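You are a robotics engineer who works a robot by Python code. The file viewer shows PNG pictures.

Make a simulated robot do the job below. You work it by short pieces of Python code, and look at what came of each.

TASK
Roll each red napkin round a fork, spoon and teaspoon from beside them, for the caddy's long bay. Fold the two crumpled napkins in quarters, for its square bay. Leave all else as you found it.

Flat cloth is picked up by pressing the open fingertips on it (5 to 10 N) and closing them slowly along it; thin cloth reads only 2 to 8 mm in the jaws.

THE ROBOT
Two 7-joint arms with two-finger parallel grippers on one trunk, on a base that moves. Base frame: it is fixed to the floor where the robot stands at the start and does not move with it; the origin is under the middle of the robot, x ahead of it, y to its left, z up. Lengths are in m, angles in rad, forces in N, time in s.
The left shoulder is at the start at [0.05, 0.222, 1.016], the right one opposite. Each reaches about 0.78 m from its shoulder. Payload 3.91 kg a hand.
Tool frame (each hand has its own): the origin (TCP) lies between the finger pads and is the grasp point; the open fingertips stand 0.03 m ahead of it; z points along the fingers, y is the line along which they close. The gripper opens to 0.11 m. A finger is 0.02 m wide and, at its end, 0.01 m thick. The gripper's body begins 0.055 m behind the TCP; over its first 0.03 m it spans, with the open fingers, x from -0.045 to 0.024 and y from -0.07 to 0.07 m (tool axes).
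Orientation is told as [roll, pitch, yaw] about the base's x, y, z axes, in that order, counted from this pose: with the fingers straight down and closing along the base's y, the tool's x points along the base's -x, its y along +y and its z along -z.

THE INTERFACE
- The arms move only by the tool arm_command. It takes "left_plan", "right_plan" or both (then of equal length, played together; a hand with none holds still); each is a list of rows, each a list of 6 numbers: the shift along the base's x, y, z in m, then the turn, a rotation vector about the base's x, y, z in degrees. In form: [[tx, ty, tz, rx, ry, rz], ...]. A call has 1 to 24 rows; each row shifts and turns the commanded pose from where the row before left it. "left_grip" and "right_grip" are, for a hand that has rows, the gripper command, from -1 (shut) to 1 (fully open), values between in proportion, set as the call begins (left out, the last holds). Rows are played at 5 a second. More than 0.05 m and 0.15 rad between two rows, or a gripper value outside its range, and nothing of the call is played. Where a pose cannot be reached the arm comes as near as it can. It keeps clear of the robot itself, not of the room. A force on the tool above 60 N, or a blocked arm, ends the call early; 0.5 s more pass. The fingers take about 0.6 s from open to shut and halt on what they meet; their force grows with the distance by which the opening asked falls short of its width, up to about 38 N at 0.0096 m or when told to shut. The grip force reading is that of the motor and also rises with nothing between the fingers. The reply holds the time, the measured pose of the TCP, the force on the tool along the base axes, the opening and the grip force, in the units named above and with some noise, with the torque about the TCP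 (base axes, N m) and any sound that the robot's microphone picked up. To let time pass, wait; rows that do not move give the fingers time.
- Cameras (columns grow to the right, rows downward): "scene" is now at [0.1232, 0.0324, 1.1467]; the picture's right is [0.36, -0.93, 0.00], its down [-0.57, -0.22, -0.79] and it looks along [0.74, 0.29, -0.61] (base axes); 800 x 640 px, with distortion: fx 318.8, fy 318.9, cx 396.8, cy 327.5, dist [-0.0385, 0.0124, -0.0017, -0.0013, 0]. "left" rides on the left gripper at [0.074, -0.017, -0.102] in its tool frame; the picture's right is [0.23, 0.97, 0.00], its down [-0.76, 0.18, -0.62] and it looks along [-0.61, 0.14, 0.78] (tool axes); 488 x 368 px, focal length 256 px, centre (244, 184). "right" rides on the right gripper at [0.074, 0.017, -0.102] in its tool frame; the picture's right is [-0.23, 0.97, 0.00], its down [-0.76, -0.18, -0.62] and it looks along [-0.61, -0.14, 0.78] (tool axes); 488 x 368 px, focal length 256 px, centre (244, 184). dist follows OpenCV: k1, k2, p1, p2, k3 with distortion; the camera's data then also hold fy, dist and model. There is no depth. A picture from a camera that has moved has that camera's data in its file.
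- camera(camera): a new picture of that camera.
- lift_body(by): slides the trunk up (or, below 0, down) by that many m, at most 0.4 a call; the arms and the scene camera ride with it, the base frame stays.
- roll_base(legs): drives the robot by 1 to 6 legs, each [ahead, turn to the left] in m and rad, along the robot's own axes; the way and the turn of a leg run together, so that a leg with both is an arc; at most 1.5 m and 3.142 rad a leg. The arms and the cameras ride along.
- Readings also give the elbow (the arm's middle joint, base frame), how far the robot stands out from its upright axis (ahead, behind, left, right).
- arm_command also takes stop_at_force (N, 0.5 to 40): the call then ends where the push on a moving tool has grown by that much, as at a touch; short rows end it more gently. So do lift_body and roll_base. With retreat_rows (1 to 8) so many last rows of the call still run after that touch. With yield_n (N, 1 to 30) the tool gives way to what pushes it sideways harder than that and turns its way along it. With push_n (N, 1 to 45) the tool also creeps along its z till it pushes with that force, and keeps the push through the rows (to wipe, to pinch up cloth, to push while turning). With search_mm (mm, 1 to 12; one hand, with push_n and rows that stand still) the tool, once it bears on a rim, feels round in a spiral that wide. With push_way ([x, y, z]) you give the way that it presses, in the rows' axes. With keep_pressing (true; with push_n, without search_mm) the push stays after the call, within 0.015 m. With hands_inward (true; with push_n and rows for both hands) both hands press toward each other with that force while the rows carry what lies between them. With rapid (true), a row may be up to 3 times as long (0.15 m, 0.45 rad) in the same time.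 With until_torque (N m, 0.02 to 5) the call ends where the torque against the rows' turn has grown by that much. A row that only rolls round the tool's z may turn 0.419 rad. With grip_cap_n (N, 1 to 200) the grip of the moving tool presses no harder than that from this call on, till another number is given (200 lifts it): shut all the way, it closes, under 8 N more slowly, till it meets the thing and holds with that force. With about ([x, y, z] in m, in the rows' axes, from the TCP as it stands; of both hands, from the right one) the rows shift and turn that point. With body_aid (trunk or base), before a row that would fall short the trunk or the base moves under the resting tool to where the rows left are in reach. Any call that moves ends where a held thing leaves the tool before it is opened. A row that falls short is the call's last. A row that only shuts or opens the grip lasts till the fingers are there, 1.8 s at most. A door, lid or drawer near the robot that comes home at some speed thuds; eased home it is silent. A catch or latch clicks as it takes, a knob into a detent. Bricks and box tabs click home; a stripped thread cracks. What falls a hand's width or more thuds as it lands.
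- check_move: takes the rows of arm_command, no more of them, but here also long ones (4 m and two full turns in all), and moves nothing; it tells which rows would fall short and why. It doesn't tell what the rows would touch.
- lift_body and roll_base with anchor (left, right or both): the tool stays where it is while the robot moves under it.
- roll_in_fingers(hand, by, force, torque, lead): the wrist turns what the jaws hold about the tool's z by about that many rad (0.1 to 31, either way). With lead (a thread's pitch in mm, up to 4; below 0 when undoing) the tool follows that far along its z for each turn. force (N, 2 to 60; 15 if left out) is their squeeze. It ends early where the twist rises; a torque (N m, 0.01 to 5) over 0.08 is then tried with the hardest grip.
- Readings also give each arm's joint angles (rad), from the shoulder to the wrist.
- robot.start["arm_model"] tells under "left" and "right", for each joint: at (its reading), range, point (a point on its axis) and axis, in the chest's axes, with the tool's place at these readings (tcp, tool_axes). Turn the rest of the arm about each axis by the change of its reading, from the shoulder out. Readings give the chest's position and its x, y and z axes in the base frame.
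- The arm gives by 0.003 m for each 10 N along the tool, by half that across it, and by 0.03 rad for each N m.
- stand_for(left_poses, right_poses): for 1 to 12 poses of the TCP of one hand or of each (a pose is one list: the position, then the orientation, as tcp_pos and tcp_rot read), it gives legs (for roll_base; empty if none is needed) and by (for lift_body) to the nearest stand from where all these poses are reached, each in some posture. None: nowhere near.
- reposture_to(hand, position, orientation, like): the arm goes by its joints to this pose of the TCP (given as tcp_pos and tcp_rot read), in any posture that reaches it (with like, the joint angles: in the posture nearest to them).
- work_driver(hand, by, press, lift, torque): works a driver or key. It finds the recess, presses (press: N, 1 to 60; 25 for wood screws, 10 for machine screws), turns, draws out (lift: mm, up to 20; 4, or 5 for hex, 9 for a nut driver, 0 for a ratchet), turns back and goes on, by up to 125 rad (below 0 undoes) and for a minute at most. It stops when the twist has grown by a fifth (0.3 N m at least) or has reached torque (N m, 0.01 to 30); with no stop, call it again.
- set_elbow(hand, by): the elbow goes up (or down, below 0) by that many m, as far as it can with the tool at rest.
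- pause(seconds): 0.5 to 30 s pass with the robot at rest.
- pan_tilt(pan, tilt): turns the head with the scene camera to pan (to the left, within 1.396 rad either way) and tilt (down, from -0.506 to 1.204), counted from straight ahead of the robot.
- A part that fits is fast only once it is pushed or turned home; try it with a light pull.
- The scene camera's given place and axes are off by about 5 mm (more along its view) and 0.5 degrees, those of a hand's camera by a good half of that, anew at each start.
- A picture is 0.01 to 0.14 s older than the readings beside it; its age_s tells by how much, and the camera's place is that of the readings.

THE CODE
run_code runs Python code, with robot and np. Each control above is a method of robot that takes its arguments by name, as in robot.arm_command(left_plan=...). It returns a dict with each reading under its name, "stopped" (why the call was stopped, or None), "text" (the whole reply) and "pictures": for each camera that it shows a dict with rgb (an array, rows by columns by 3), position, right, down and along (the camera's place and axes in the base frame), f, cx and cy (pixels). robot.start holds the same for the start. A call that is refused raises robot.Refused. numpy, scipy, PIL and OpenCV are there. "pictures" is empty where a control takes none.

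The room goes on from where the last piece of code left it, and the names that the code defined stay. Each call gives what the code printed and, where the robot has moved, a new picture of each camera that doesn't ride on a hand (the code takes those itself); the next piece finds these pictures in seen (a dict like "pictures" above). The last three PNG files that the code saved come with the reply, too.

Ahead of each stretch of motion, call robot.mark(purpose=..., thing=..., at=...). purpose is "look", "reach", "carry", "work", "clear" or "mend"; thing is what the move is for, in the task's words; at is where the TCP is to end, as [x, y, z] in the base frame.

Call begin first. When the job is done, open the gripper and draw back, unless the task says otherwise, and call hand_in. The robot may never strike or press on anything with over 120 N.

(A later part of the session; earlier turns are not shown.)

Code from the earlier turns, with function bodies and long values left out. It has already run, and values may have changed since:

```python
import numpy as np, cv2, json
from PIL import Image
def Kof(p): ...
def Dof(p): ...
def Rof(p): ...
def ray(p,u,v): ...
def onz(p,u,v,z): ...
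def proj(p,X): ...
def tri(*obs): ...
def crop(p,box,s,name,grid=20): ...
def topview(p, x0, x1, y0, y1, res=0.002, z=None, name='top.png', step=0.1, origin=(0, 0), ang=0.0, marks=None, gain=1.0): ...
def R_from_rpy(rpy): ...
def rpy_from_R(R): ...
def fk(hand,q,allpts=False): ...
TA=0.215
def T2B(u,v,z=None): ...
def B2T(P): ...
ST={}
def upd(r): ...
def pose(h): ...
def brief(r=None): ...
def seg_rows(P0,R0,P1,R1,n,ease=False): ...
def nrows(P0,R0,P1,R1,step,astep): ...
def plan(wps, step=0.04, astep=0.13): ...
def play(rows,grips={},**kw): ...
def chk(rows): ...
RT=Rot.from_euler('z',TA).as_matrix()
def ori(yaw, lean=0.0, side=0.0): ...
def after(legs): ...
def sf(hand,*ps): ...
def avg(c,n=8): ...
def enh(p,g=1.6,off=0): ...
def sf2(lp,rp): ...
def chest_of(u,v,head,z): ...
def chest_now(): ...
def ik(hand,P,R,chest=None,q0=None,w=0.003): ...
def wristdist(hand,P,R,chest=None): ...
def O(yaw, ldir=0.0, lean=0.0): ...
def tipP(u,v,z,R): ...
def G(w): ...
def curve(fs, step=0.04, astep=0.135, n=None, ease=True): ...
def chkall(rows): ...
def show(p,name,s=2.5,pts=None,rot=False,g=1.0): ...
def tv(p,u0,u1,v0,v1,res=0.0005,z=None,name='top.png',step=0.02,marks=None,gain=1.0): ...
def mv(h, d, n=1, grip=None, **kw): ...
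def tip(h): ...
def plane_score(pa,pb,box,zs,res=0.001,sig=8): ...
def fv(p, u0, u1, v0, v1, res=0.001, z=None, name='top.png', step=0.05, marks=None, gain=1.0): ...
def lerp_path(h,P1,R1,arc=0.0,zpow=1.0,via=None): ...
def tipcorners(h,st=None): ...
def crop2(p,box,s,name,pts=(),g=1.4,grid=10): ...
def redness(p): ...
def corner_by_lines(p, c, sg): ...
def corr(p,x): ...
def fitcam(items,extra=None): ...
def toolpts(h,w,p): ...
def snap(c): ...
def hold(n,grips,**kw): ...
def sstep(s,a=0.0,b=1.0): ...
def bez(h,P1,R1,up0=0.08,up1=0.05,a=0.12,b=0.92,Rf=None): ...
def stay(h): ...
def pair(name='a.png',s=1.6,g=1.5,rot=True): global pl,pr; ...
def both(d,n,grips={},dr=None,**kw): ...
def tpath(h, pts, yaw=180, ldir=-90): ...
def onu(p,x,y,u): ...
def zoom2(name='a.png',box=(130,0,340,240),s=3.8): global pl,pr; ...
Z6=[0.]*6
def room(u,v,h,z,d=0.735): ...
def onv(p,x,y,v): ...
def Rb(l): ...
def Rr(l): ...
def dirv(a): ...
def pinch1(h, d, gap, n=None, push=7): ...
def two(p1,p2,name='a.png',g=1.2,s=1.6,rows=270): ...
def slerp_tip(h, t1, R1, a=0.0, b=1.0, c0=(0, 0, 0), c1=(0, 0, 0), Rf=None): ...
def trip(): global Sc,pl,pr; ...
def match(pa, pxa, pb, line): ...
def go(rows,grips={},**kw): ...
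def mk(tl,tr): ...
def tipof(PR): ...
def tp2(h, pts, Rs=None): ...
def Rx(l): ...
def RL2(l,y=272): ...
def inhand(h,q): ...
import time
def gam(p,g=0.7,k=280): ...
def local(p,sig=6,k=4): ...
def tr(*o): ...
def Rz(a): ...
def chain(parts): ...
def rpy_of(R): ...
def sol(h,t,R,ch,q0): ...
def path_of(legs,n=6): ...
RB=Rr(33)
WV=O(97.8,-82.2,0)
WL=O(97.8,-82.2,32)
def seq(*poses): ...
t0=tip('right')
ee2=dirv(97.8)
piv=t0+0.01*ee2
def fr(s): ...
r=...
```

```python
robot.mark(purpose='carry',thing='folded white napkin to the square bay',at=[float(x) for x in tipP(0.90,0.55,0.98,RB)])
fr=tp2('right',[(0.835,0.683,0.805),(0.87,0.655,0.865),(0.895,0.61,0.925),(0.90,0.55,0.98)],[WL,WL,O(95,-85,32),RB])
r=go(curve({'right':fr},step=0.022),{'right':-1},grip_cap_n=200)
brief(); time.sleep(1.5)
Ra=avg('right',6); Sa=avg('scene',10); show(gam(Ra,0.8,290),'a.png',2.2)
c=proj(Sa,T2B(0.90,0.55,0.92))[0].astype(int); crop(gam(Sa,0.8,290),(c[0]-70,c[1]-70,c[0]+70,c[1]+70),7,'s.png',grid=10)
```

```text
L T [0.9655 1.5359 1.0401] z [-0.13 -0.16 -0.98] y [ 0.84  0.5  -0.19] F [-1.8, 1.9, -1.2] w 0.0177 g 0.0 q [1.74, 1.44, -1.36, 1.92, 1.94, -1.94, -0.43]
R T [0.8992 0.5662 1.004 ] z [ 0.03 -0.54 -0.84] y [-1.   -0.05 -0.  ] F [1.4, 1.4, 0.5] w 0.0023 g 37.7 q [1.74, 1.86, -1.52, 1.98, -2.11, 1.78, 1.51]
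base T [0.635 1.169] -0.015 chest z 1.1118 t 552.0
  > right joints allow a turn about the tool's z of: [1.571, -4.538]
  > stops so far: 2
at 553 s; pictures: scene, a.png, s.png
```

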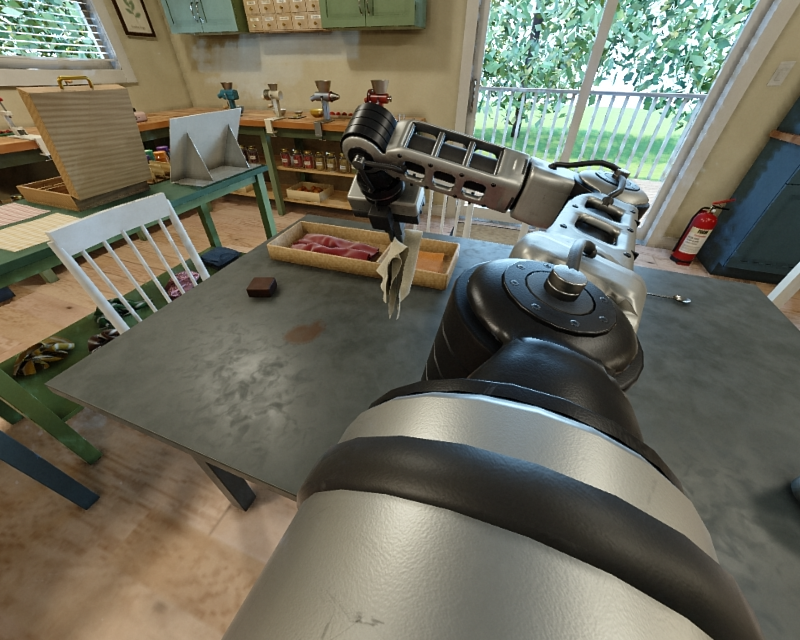

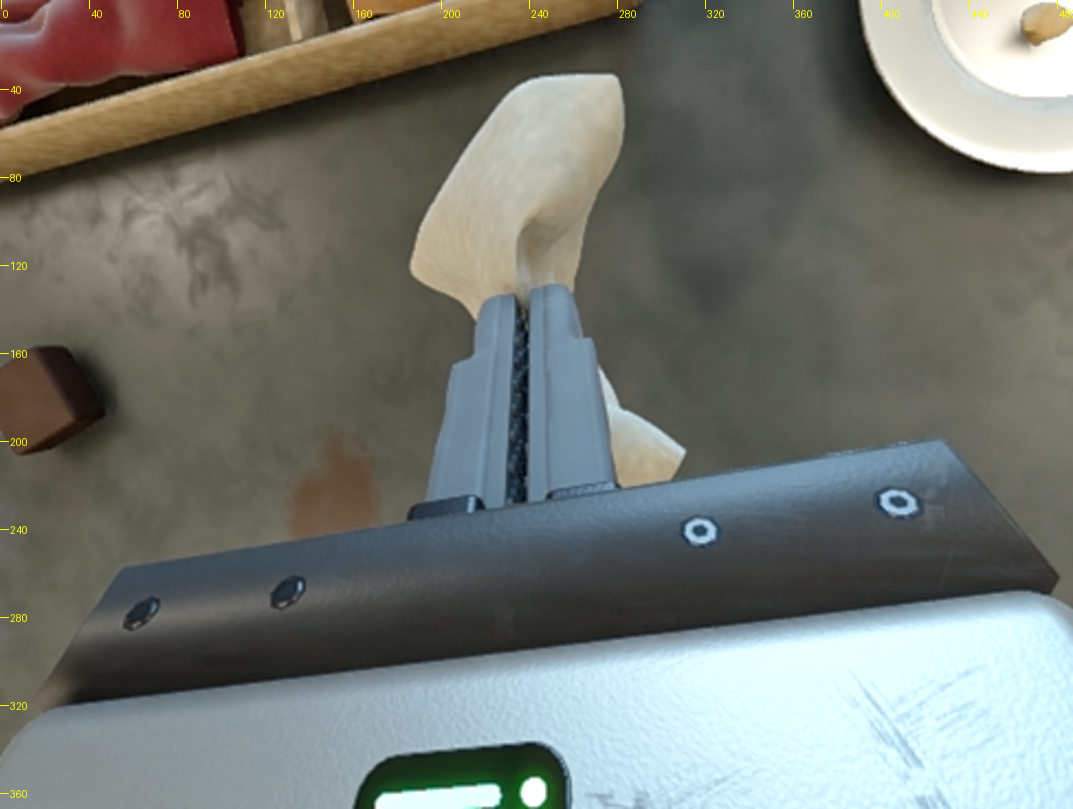

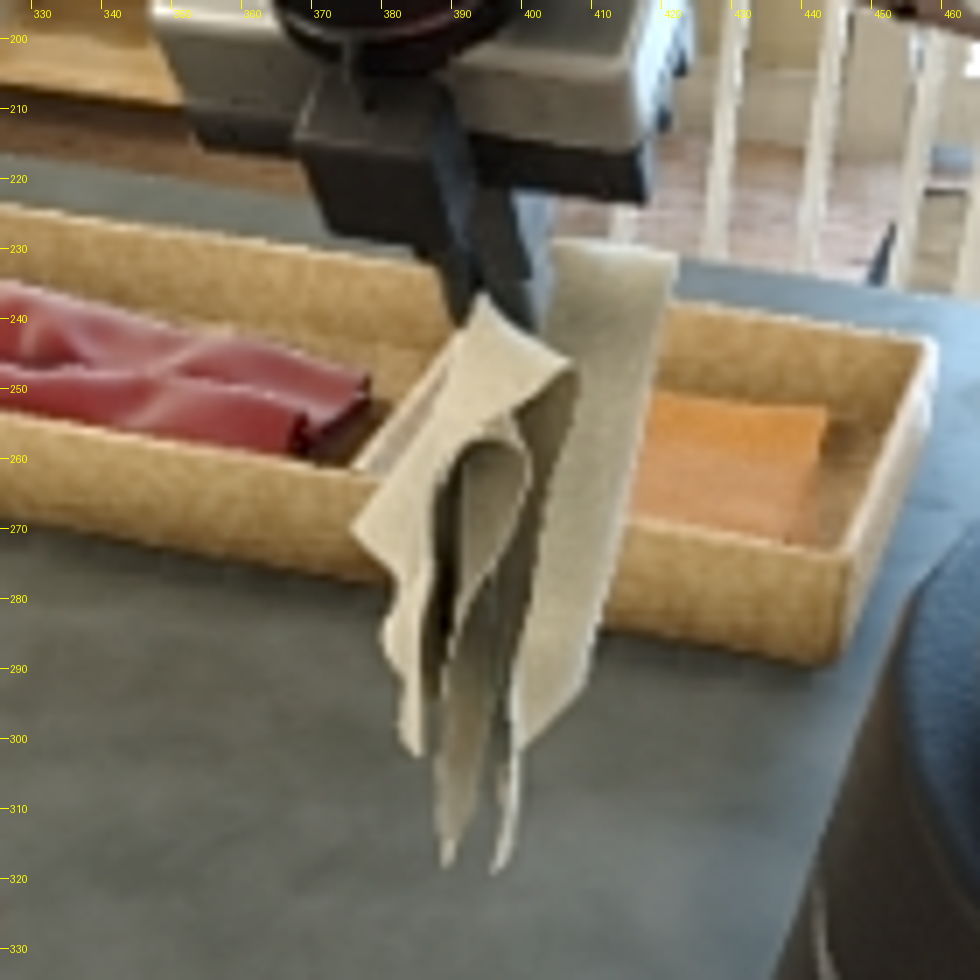

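```python
Sa=avg('scene',24)
print('far+u',tr((Sa,376,270),(Ra,187,122)))
print('far spine',tr((Sa,422,231),(Ra,280,35)))
print('near spine',tr((Sa,407,246),(Ra,311,204)))
for px in [(390,318),(397,319),(385,302),(409,293),(395,237),(394,257),(387,295),(380,286)]:
    print(px,[onv(Sa,*px,v).round(3).tolist() for v in (0.48,0.55,0.62)])
i1=crop(gam(Sa,0.6,310),(365,225,430,328),9,'s.png',grid=10); i2=crop(local(Sa,3,2),(365,225,430,328),9,'s.png',grid=10)
Image.fromarray(np.hstack([np.array(i1),np.array(i2)])).save('s.png')
```

```text
far+u (array([0.965, 0.513, 0.876]), [0.0004, 0.0004])
far spine (array([0.869, 0.491, 0.973]), [0.001, 0.001])
near spine (array([0.866, 0.588, 0.985]), [0.0004, 0.0004])
(390, 318) [[0.945, 0.48, 0.719], [0.916, 0.55, 0.779], [0.887, 0.62, 0.839]]
(397, 319) [[0.926, 0.48, 0.721], [0.899, 0.55, 0.781], [0.872, 0.62, 0.841]]
(385, 302) [[0.959, 0.48, 0.767], [0.928, 0.55, 0.821], [0.898, 0.62, 0.876]]
(409, 293) [[0.895, 0.48, 0.81], [0.872, 0.55, 0.859], [0.849, 0.62, 0.909]]
(395, 237) [[0.931, 0.48, 0.946], [0.904, 0.55, 0.98], [0.877, 0.62, 1.014]]
(394, 257) [[0.934, 0.48, 0.898], [0.906, 0.55, 0.937], [0.878, 0.62, 0.977]]
(387, 295) [[0.953, 0.48, 0.79], [0.923, 0.55, 0.842], [0.893, 0.62, 0.894]]
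(380, 286) [[0.971, 0.48, 0.812], [0.939, 0.55, 0.861], [0.907, 0.62, 0.911]]
at 553 s; pictures: s.png
```

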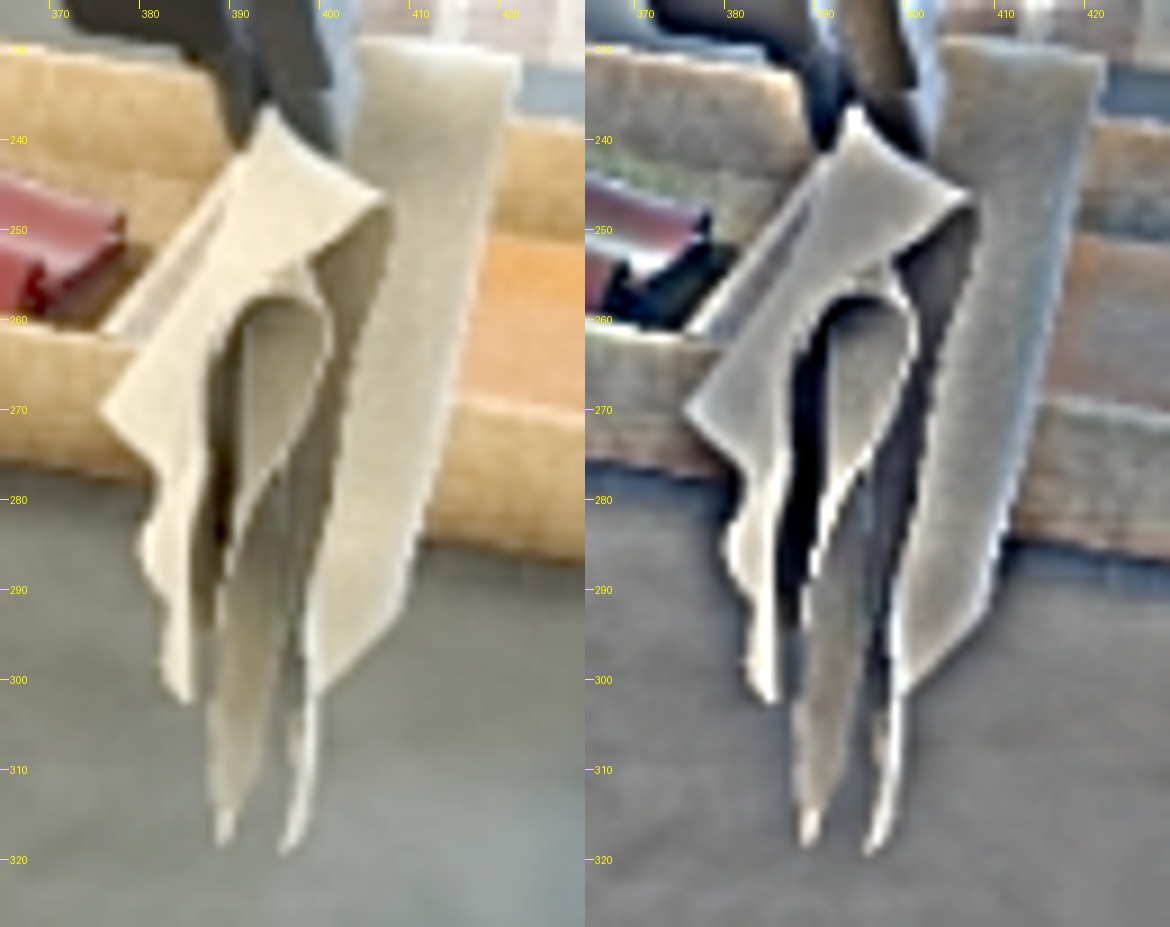

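```python
RY=Rz(62)@RB
robot.mark(purpose='look',thing='tucked corner of the white napkin',at=[float(x) for x in tipP(0.92,0.57,0.985,RY)])
fr=slerp_tip('right',(0.92,0.57,0.985),RY)
r=go(curve({'right':fr},astep=0.14)); brief(); time.sleep(2.5)
Ra=avg('right',6); Sa=avg('scene',20); show(gam(Ra,0.8,290),'a.png',2.2)
c=proj(Sa,T2B(0.92,0.57,0.92))[0].astype(int); box=(c[0]-55,c[1]-60,c[0]+55,c[1]+60)
i1=crop(gam(Sa,0.9,260),box,6,'s.png',grid=10); i2=crop(local(Sa,4,3),box,6,'s.png',grid=10)
Image.fromarray(np.hstack([np.array(i1),np.array(i2)])).save('s.png')
```

```text
L T [0.9657 1.5357 1.0401] z [-0.13 -0.16 -0.98] y [ 0.84  0.5  -0.19] F [-1.8, 1.6, -1.6] w 0.0177 g 0.1 q [1.74, 1.44, -1.36, 1.92, 1.95, -1.94, -0.43]
R T [0.9053 0.5764 1.0102] z [ 0.49 -0.23 -0.84] y [-0.42 -0.91 -0.  ] F [-1.6, 0.3, -0.5] w 0.0023 g 37.6 q [1.82, 2.11, -1.49, 1.97, -1.73, 1.34, 0.28]
base T [0.635 1.169] -0.015 chest z 1.1113 t 555.1
  > right joints allow a turn about the tool's z of: [2.793, -3.316]
  > stops so far: 2
at 556 s; pictures: scene, a.png, s.png
```

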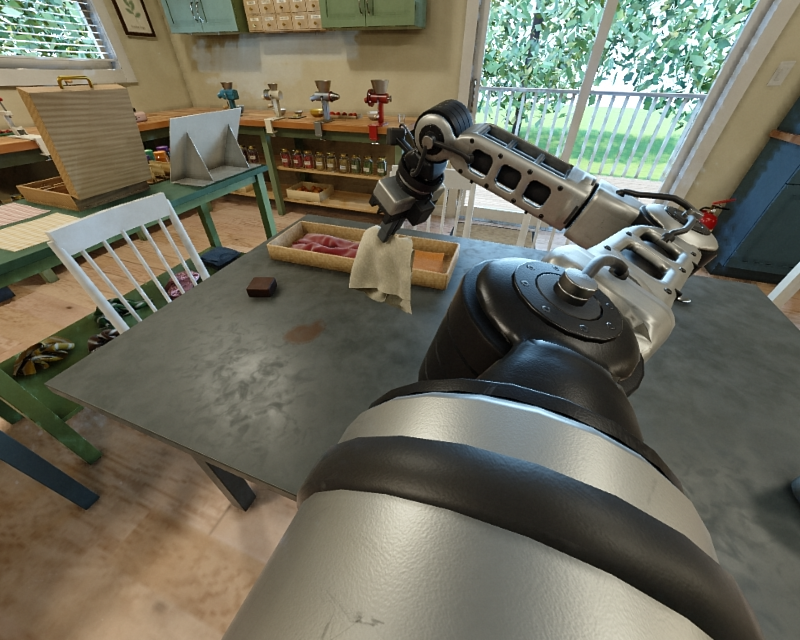

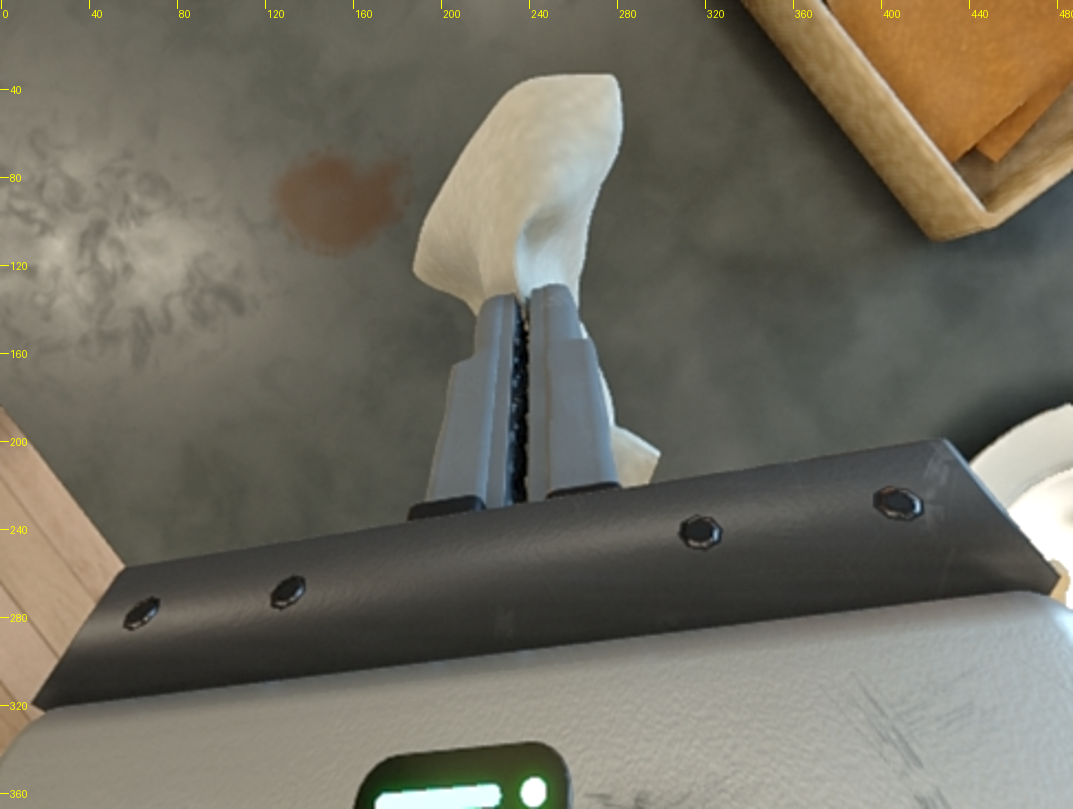

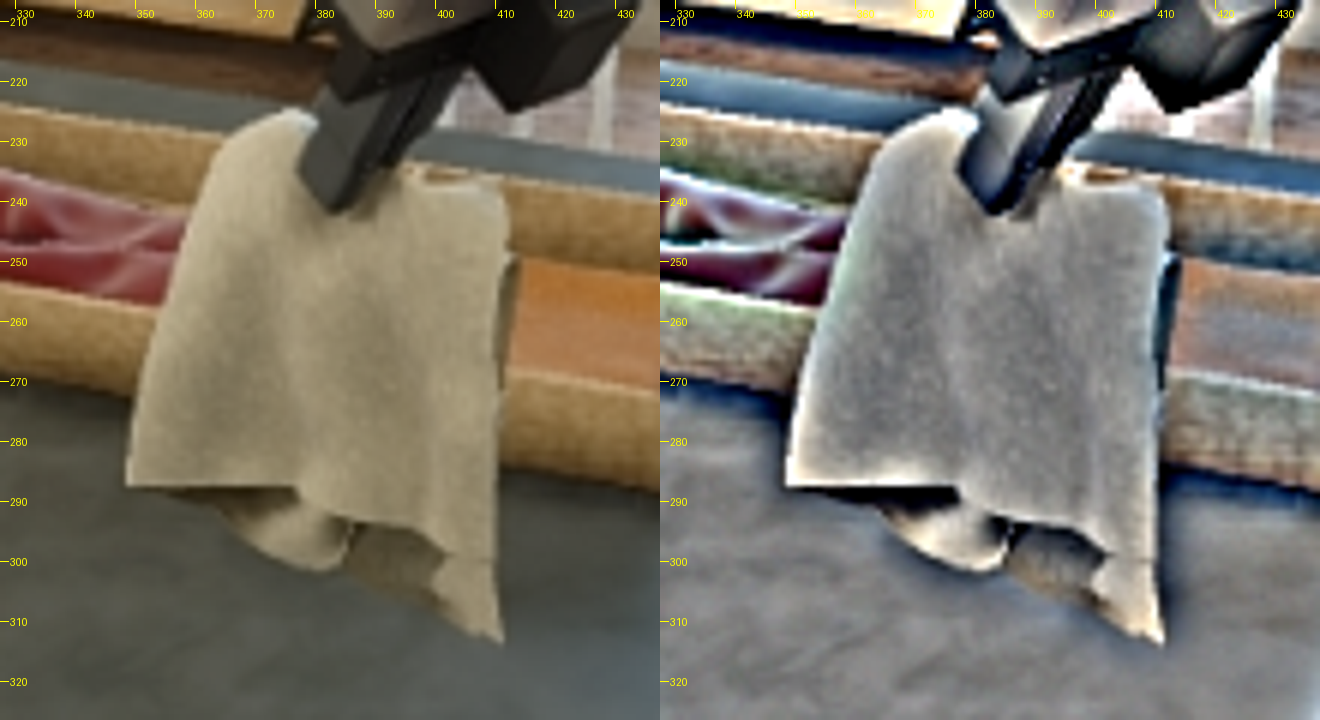

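```python
robot.mark(purpose='mend',thing='white napkin: shake out the tucked corner',at=[float(x) for x in pose('right')[0]])
nrm=RT@dirv(64.7); A=0.042
rows={'right':[list(nrm*A*k)+[0,0,0] for k in (0.866,-1.732,0.866,0.866,-1.732,0.866)]}
r=play(rows,rapid=True); brief(); time.sleep(3.0)
def lookw(name='s.png'):
    global Sa,Ra
    Ra=avg('right',4); Sa=avg('scene',16)
    t=tip('right'); c=proj(Sa,T2B(t[0],t[1],t[2]-0.065))[0].astype(int); box=(c[0]-55,c[1]-60,c[0]+55,c[1]+60)
    i1=crop(gam(Sa,0.9,260),box,6,name,grid=10); i2=crop(local(Sa,4,3),box,6,name,grid=10)
    Image.fromarray(np.hstack([np.array(i1),np.array(i2)])).save(name)
lookw(); show(gam(Ra,0.8,290),'a.png',2.0)
```

```text
L T [0.9654 1.5357 1.0403] z [-0.13 -0.16 -0.98] y [ 0.84  0.5  -0.19] F [-1.8, 0.4, -0.5] w 0.0177 g 0.0 q [1.74, 1.44, -1.36, 1.92, 1.95, -1.94, -0.43]
R T [0.9051 0.5758 1.0092] z [ 0.49 -0.24 -0.84] y [-0.43 -0.9   0.  ] F [-1.1, 1.4, -0.5] w 0.0023 g 38.1 q [1.82, 2.1, -1.5, 1.97, -1.74, 1.34, 0.28]
base T [0.635 1.169] -0.015 chest z 1.1113 t 557.3
  > right joints allow a turn about the tool's z of: [2.793, -3.316]
  > stops so far: 2
at 562 s; pictures: scene, s.png, a.png
```

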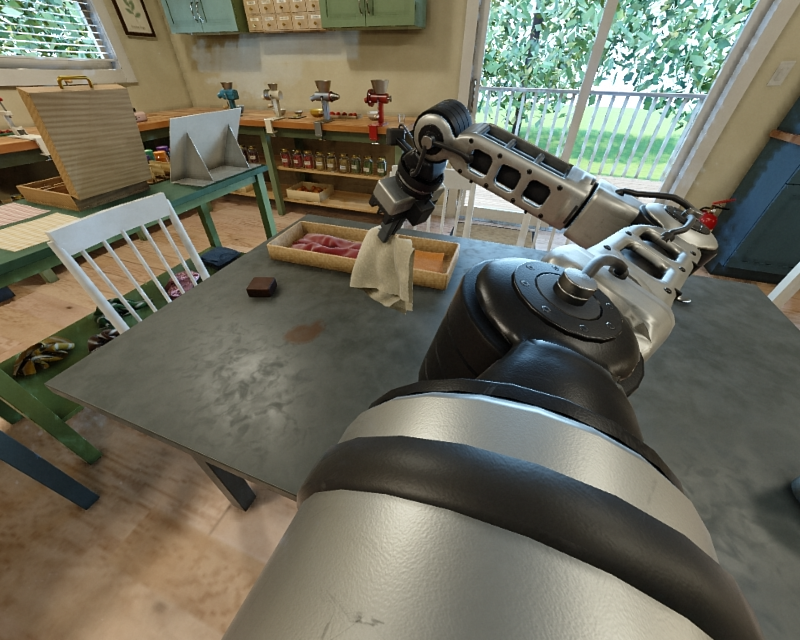

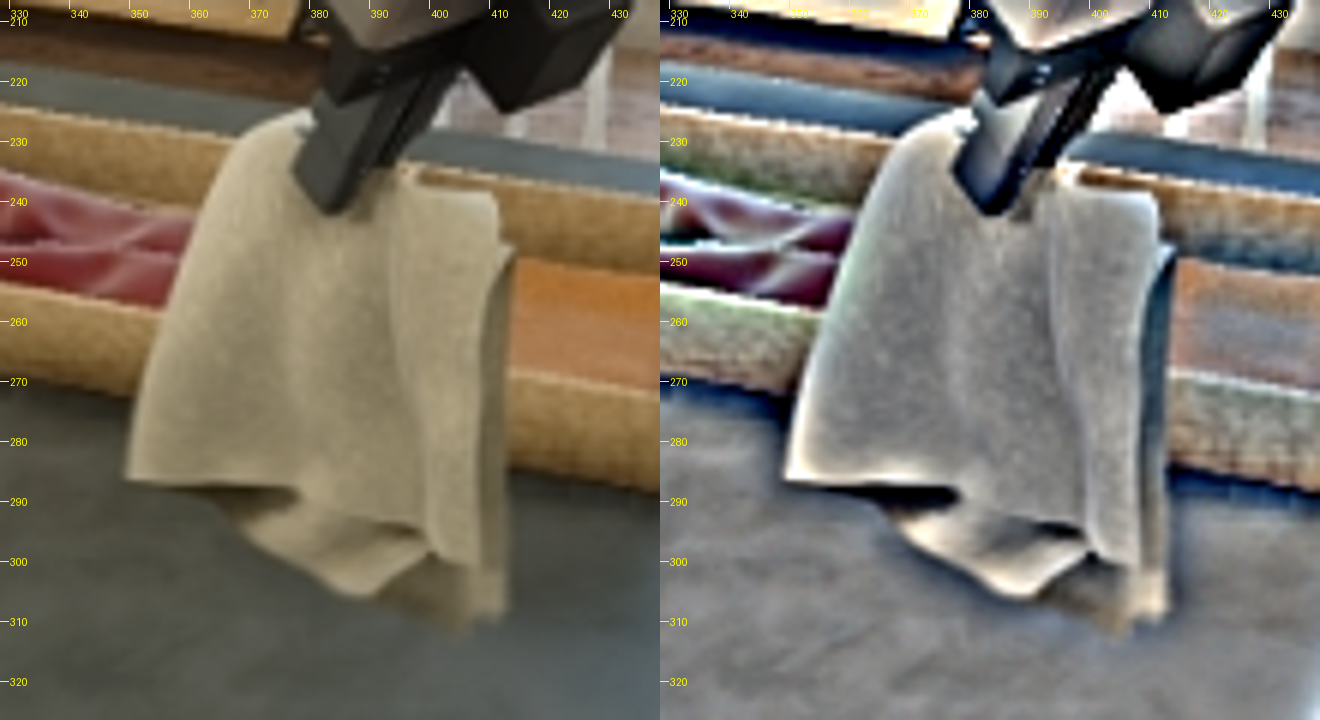

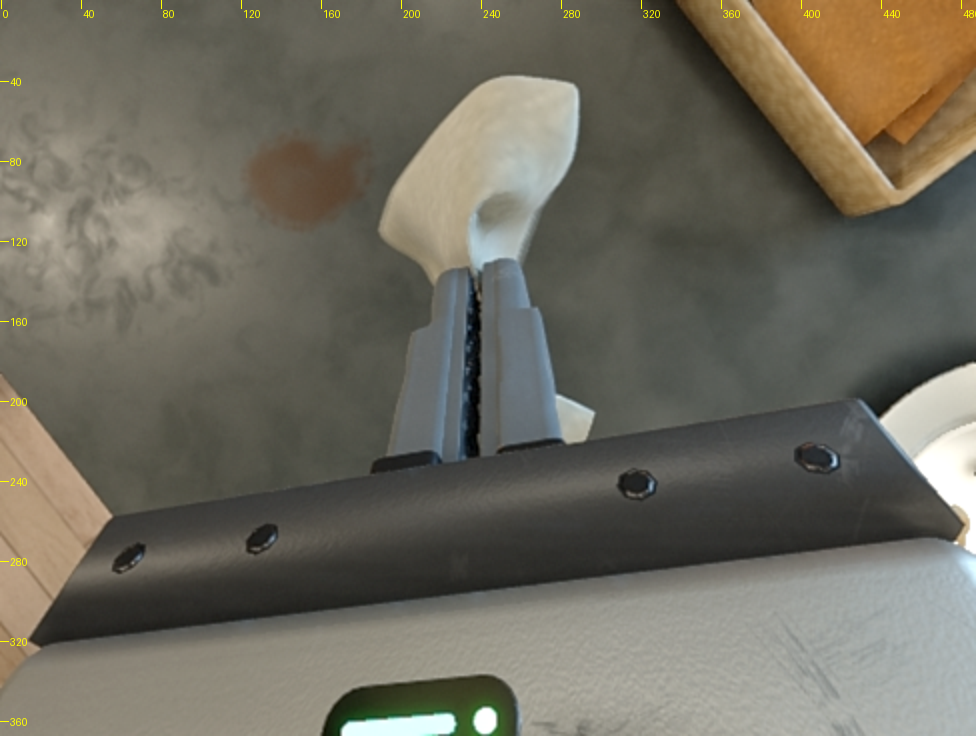

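```python
time.sleep(3.0)
Sa=avg('scene',30)
box=(340,262,425,322)
i1=crop(gam(Sa,0.9,290),box,14,'s.png',grid=10)
print(tr((Sa,349,286),(Ra,189,115)))
```

```text
(array([0.986, 0.602, 0.881]), [0.0009, 0.0009])
at 562 s; pictures: s.png
```

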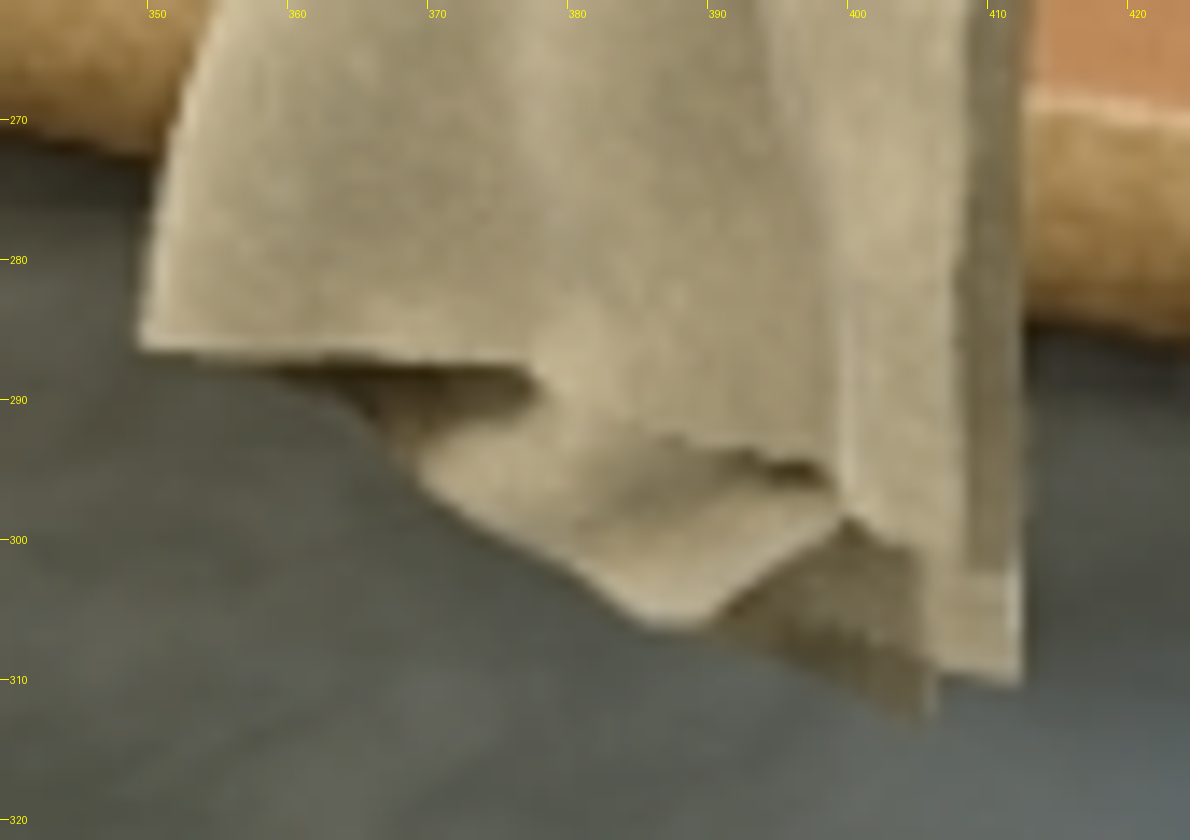

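```python
A=0.046
rows={'right':[list(nrm*A*k)+[0,0,0] for k in (0.866,-1.732,0.866,0.866,-1.732,0.866)]}
r=play(rows,rapid=True); print(r['stopped'],ST['right_width']); time.sleep(3.5)
_=avg('scene',10); time.sleep(2)
lookw(); crop(gam(Sa,0.9,290),(340,262,425,322),12,'b.png',grid=10)
```

```text
None 0.0023
at 569 s; pictures: scene, s.png, b.png
```

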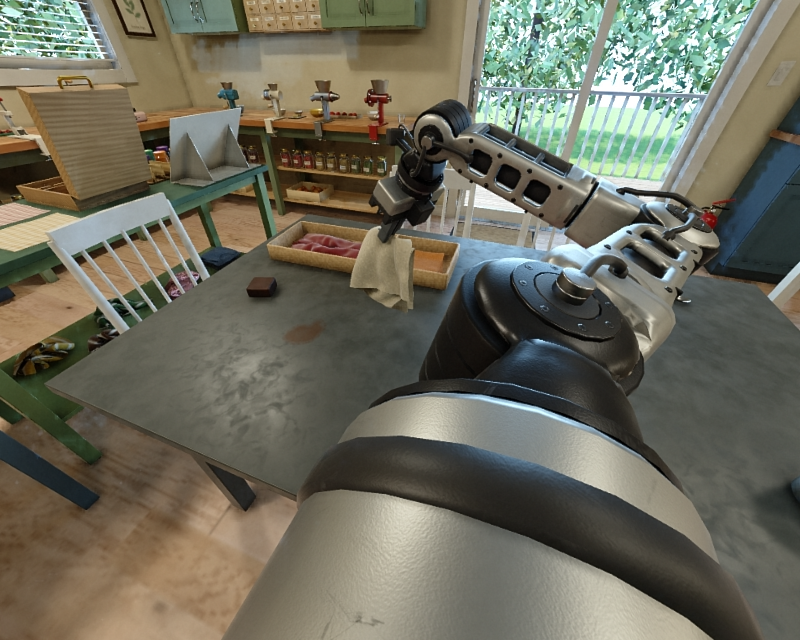

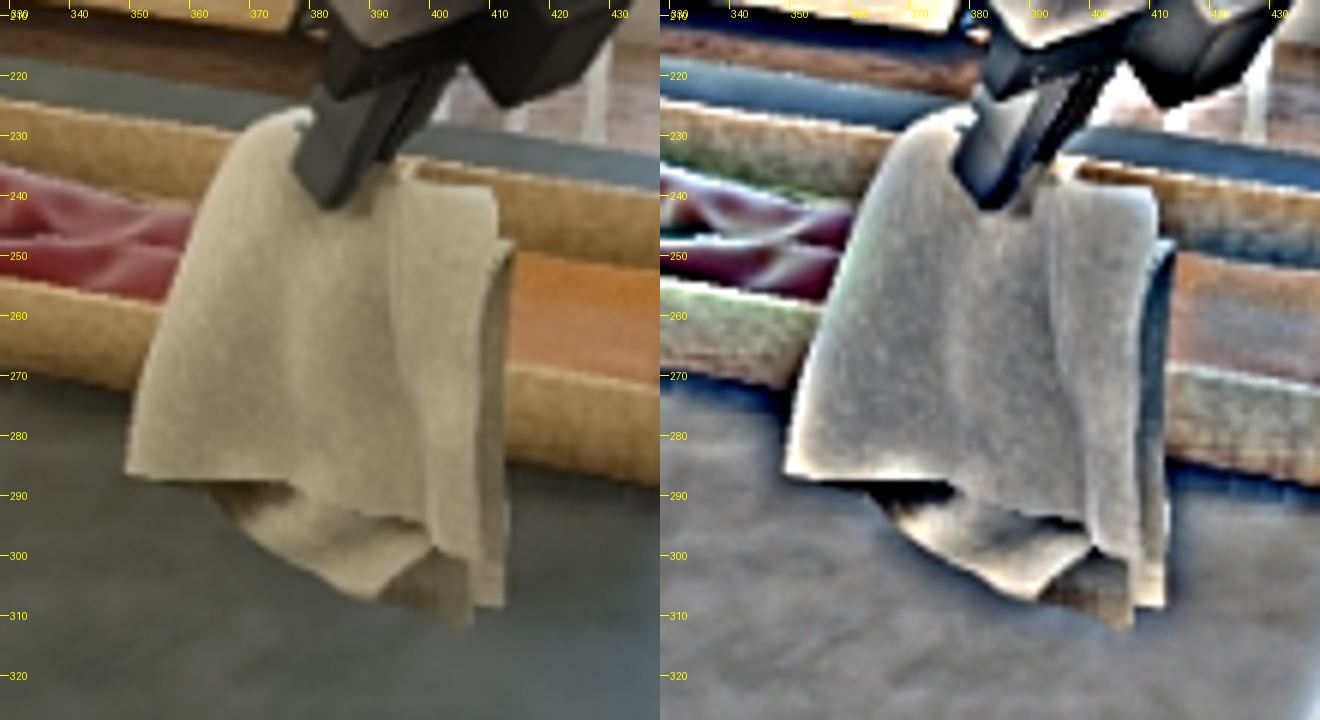

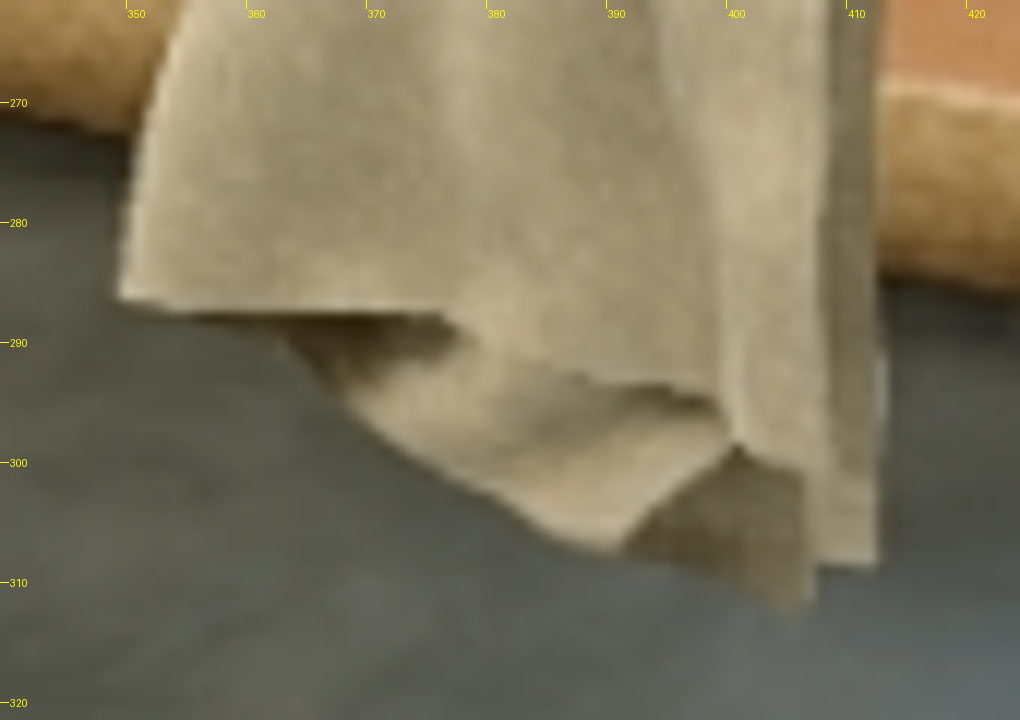

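```python
robot.mark(purpose='carry',thing='folded white napkin to the square bay',at=[float(x) for x in tipP(0.772,0.268,0.902,RB)])
fr=slerp_tip('right',(0.895,0.52,0.985),Rz(6)@RB)
r=go(curve({'right':fr},astep=0.13)); time.sleep(3.0); _=avg('scene',10); time.sleep(1.5)
Sa=avg('scene',30); Ra=avg('right',4)
t=tip('right'); c=proj(Sa,T2B(t[0],t[1]+0.02,t[2]-0.07))[0].astype(int); box=(c[0]-35,c[1]-55,c[0]+35,c[1]+50)
i1=crop(gam(Sa,0.65,310),box,9,'s.png',grid=10); i2=crop(local(Sa,3,2),box,9,'s.png',grid=10)
Image.fromarray(np.hstack([np.array(i1),np.array(i2)])).save('s.png')
```

```text
at 572 s; pictures: scene, s.png
```

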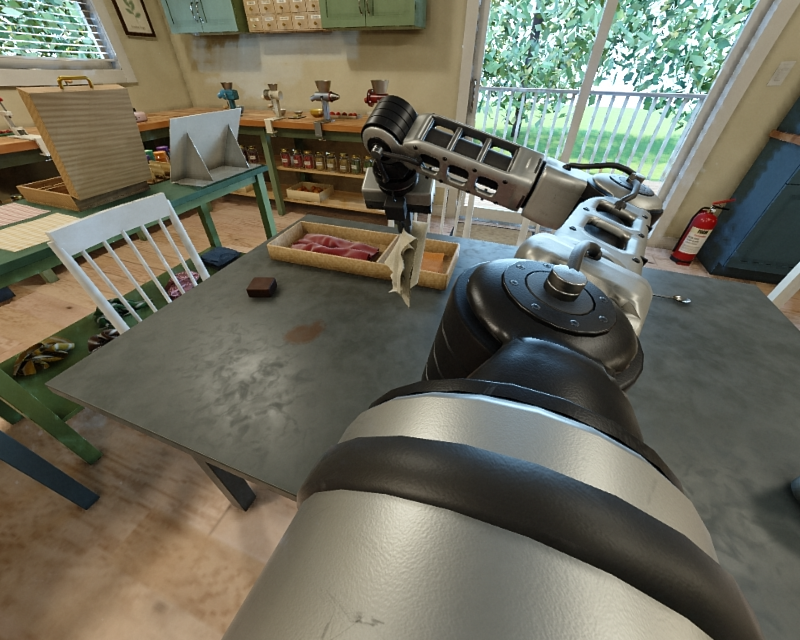

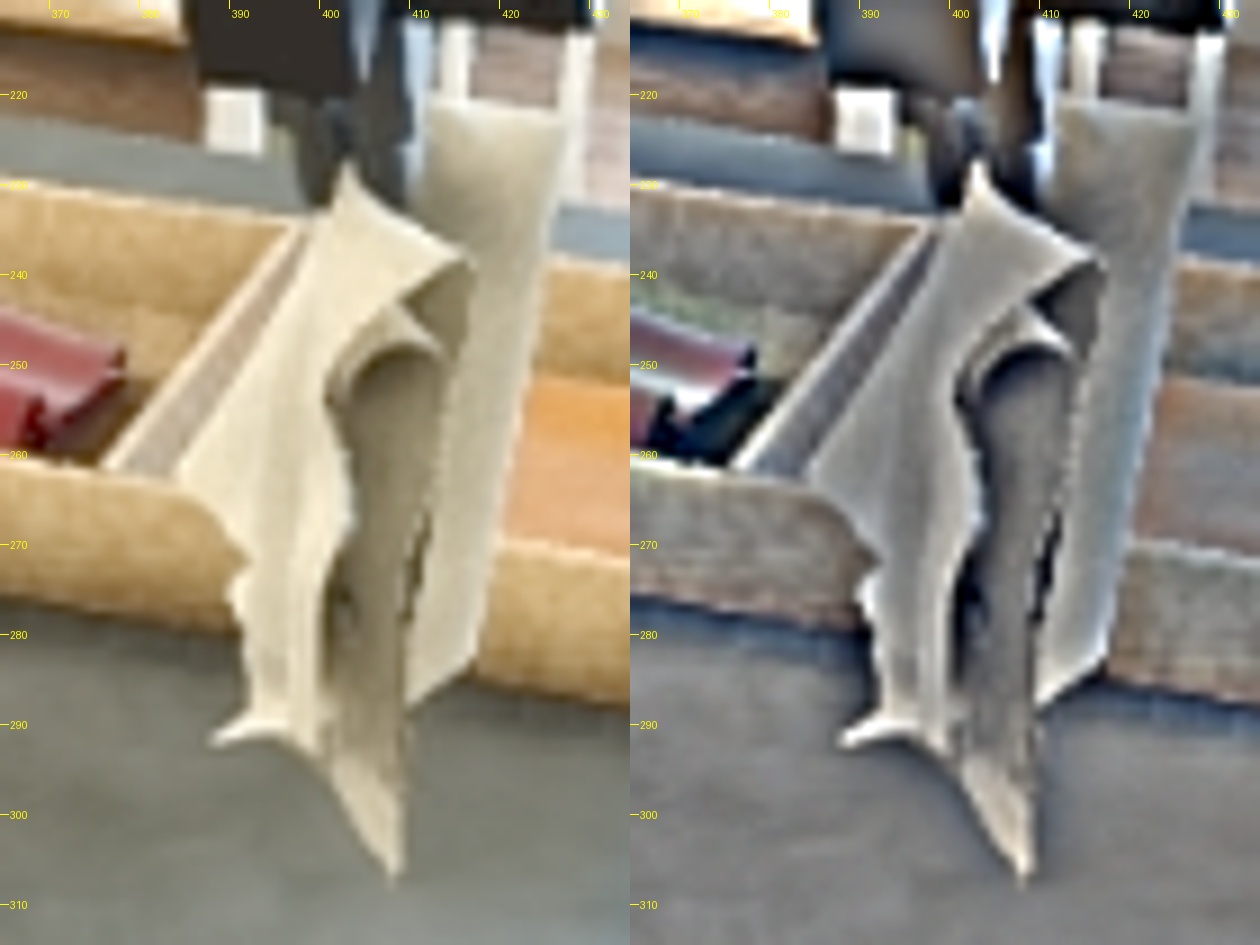

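```python
R35=Rr(35)
fr=slerp_tip('right',(0.757,0.272,0.906),R35,c0=(-0.04,-0.08,0.0),c1=(-0.002,0.01,0.07))
print(wristdist('right',*fr(1)),wristdist('right',*fr(1),chest_of(0.85,1.166,-0.015,1.111)))
r=go(curve({'right':fr},step=0.028))
if r:
    x,y,a=ST['robot x, y, heading']; b=B2T([x,y]); print(b,a-TA)
    legs=[[float(0.85-b[0]),float(-(a-TA))]]; print(after(legs))
    r=upd(robot.roll_base(legs=legs,anchor='right')); brief(); print(tip('right'))
    time.sleep(1); Ra=avg('right',4); show(gam(Ra,0.8,290),'a.png',2.2)
```

```text
0.5544300820738087 0.5648806392235847
[0.63540935 1.16935993] -0.014999999999999986
(array([0.85 , 1.168]), 0.0)
L T [1.1745 1.538  1.0401] z [-0.13 -0.16 -0.98] y [ 0.84  0.51 -0.19] F [-0.7, 0.6, 0.1] w 0.0177 g 0.0 q [1.74, 1.44, -1.36, 1.92, 1.94, -1.94, -0.43]
R T [0.7521 0.2886 0.9303] z [ 0.02 -0.57 -0.82] y [-1.   -0.04  0.  ] F [1.9, 1.0, 1.5] w 0.0023 g 38.3 q [1.77, 2.15, -1.55, 0.64, -1.79, 0.98, 0.01]
base T [0.844 1.169] -0.002 chest z 1.1121 t 580.1
  > stops so far: 2
[0.75282662 0.27144346 0.90569339]
at 581 s; pictures: scene, a.png
```

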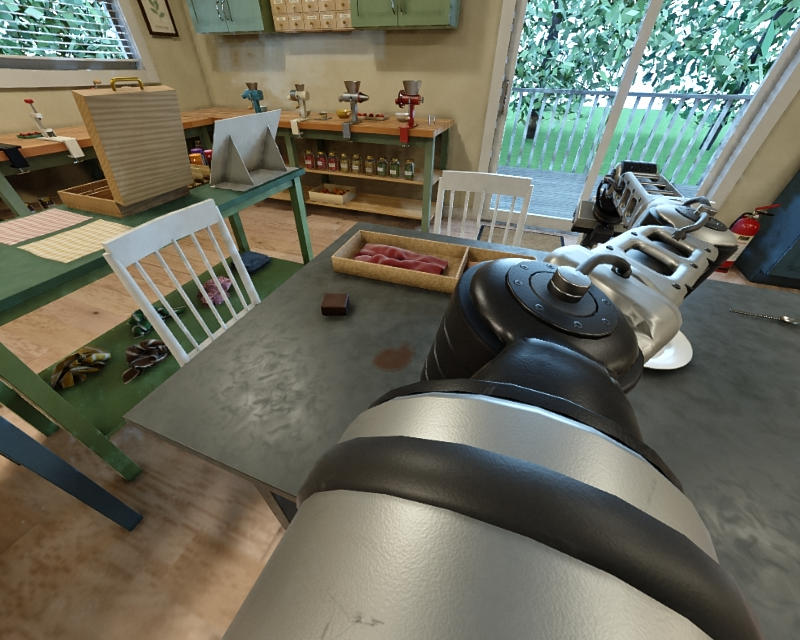

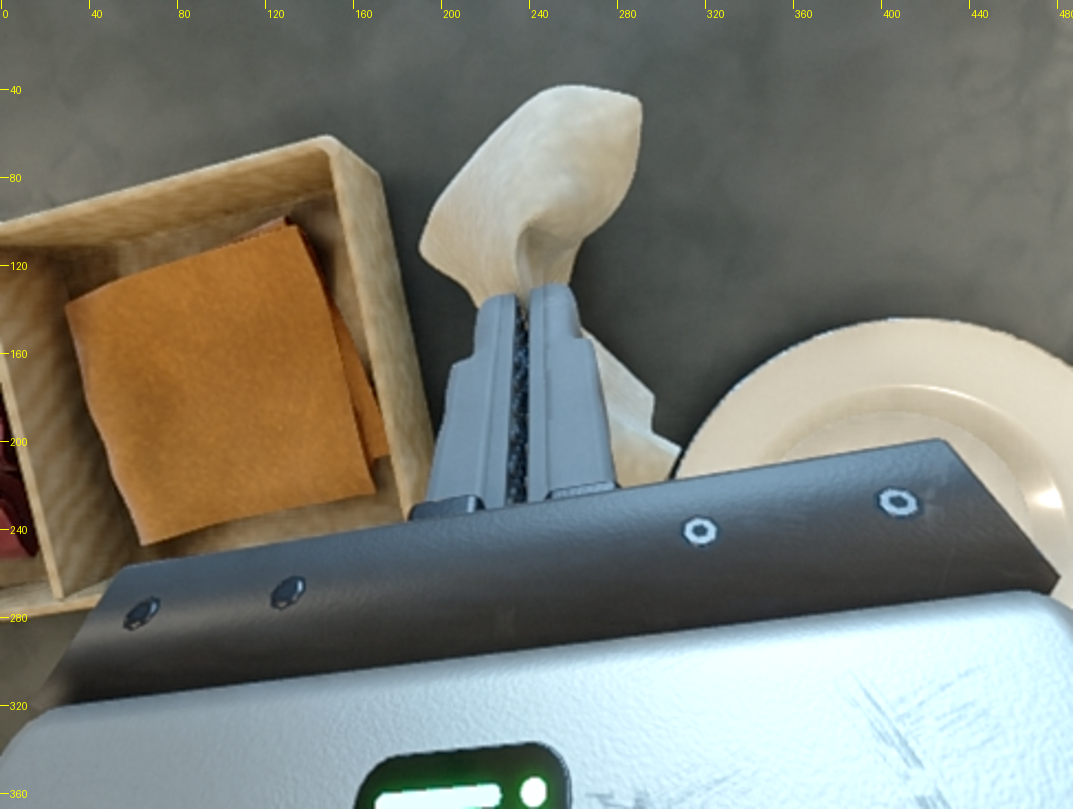

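```python
robot.mark(purpose='carry',thing='folded white napkin into the square bay',at=[float(x) for x in tipP(0.968,0.275,0.792,RB)])
fr=tp2('right',[(0.825,0.271,0.874),(0.88,0.272,0.845),(0.92,0.273,0.826)],[Rr(34),RB,RB])
r=go(curve({'right':fr},step=0.02)); brief(); time.sleep(0.7)
Ra=avg('right',4); show(gam(Ra,0.85,280),'a.png',2.2); fv(gam(Ra,0.85,280),0.78,1.08,0.12,0.42,res=0.0003,z=0.778,name='top.png',step=0.02)
```

```text
L T [1.1746 1.538  1.04  ] z [-0.13 -0.16 -0.98] y [ 0.84  0.51 -0.19] F [-0.6, 0.6, 0.1] w 0.0177 g 0.1 q [1.74, 1.44, -1.36, 1.92, 1.94, -1.94, -0.43]
R T [0.9198 0.2893 0.8513] z [ 0.03 -0.54 -0.84] y [-1.   -0.04 -0.  ] F [0.3, 0.2, 1.1] w 0.0023 g 37.9 q [2.04, 1.93, -2.11, 0.71, -1.86, 0.86, 0.47]
base T [0.844 1.169] -0.002 chest z 1.1126 t 583.3
  > right joints allow a turn about the tool's z of: [2.618, -3.491]
  > stops so far: 2
at 584 s; pictures: scene, a.png, top.png
```

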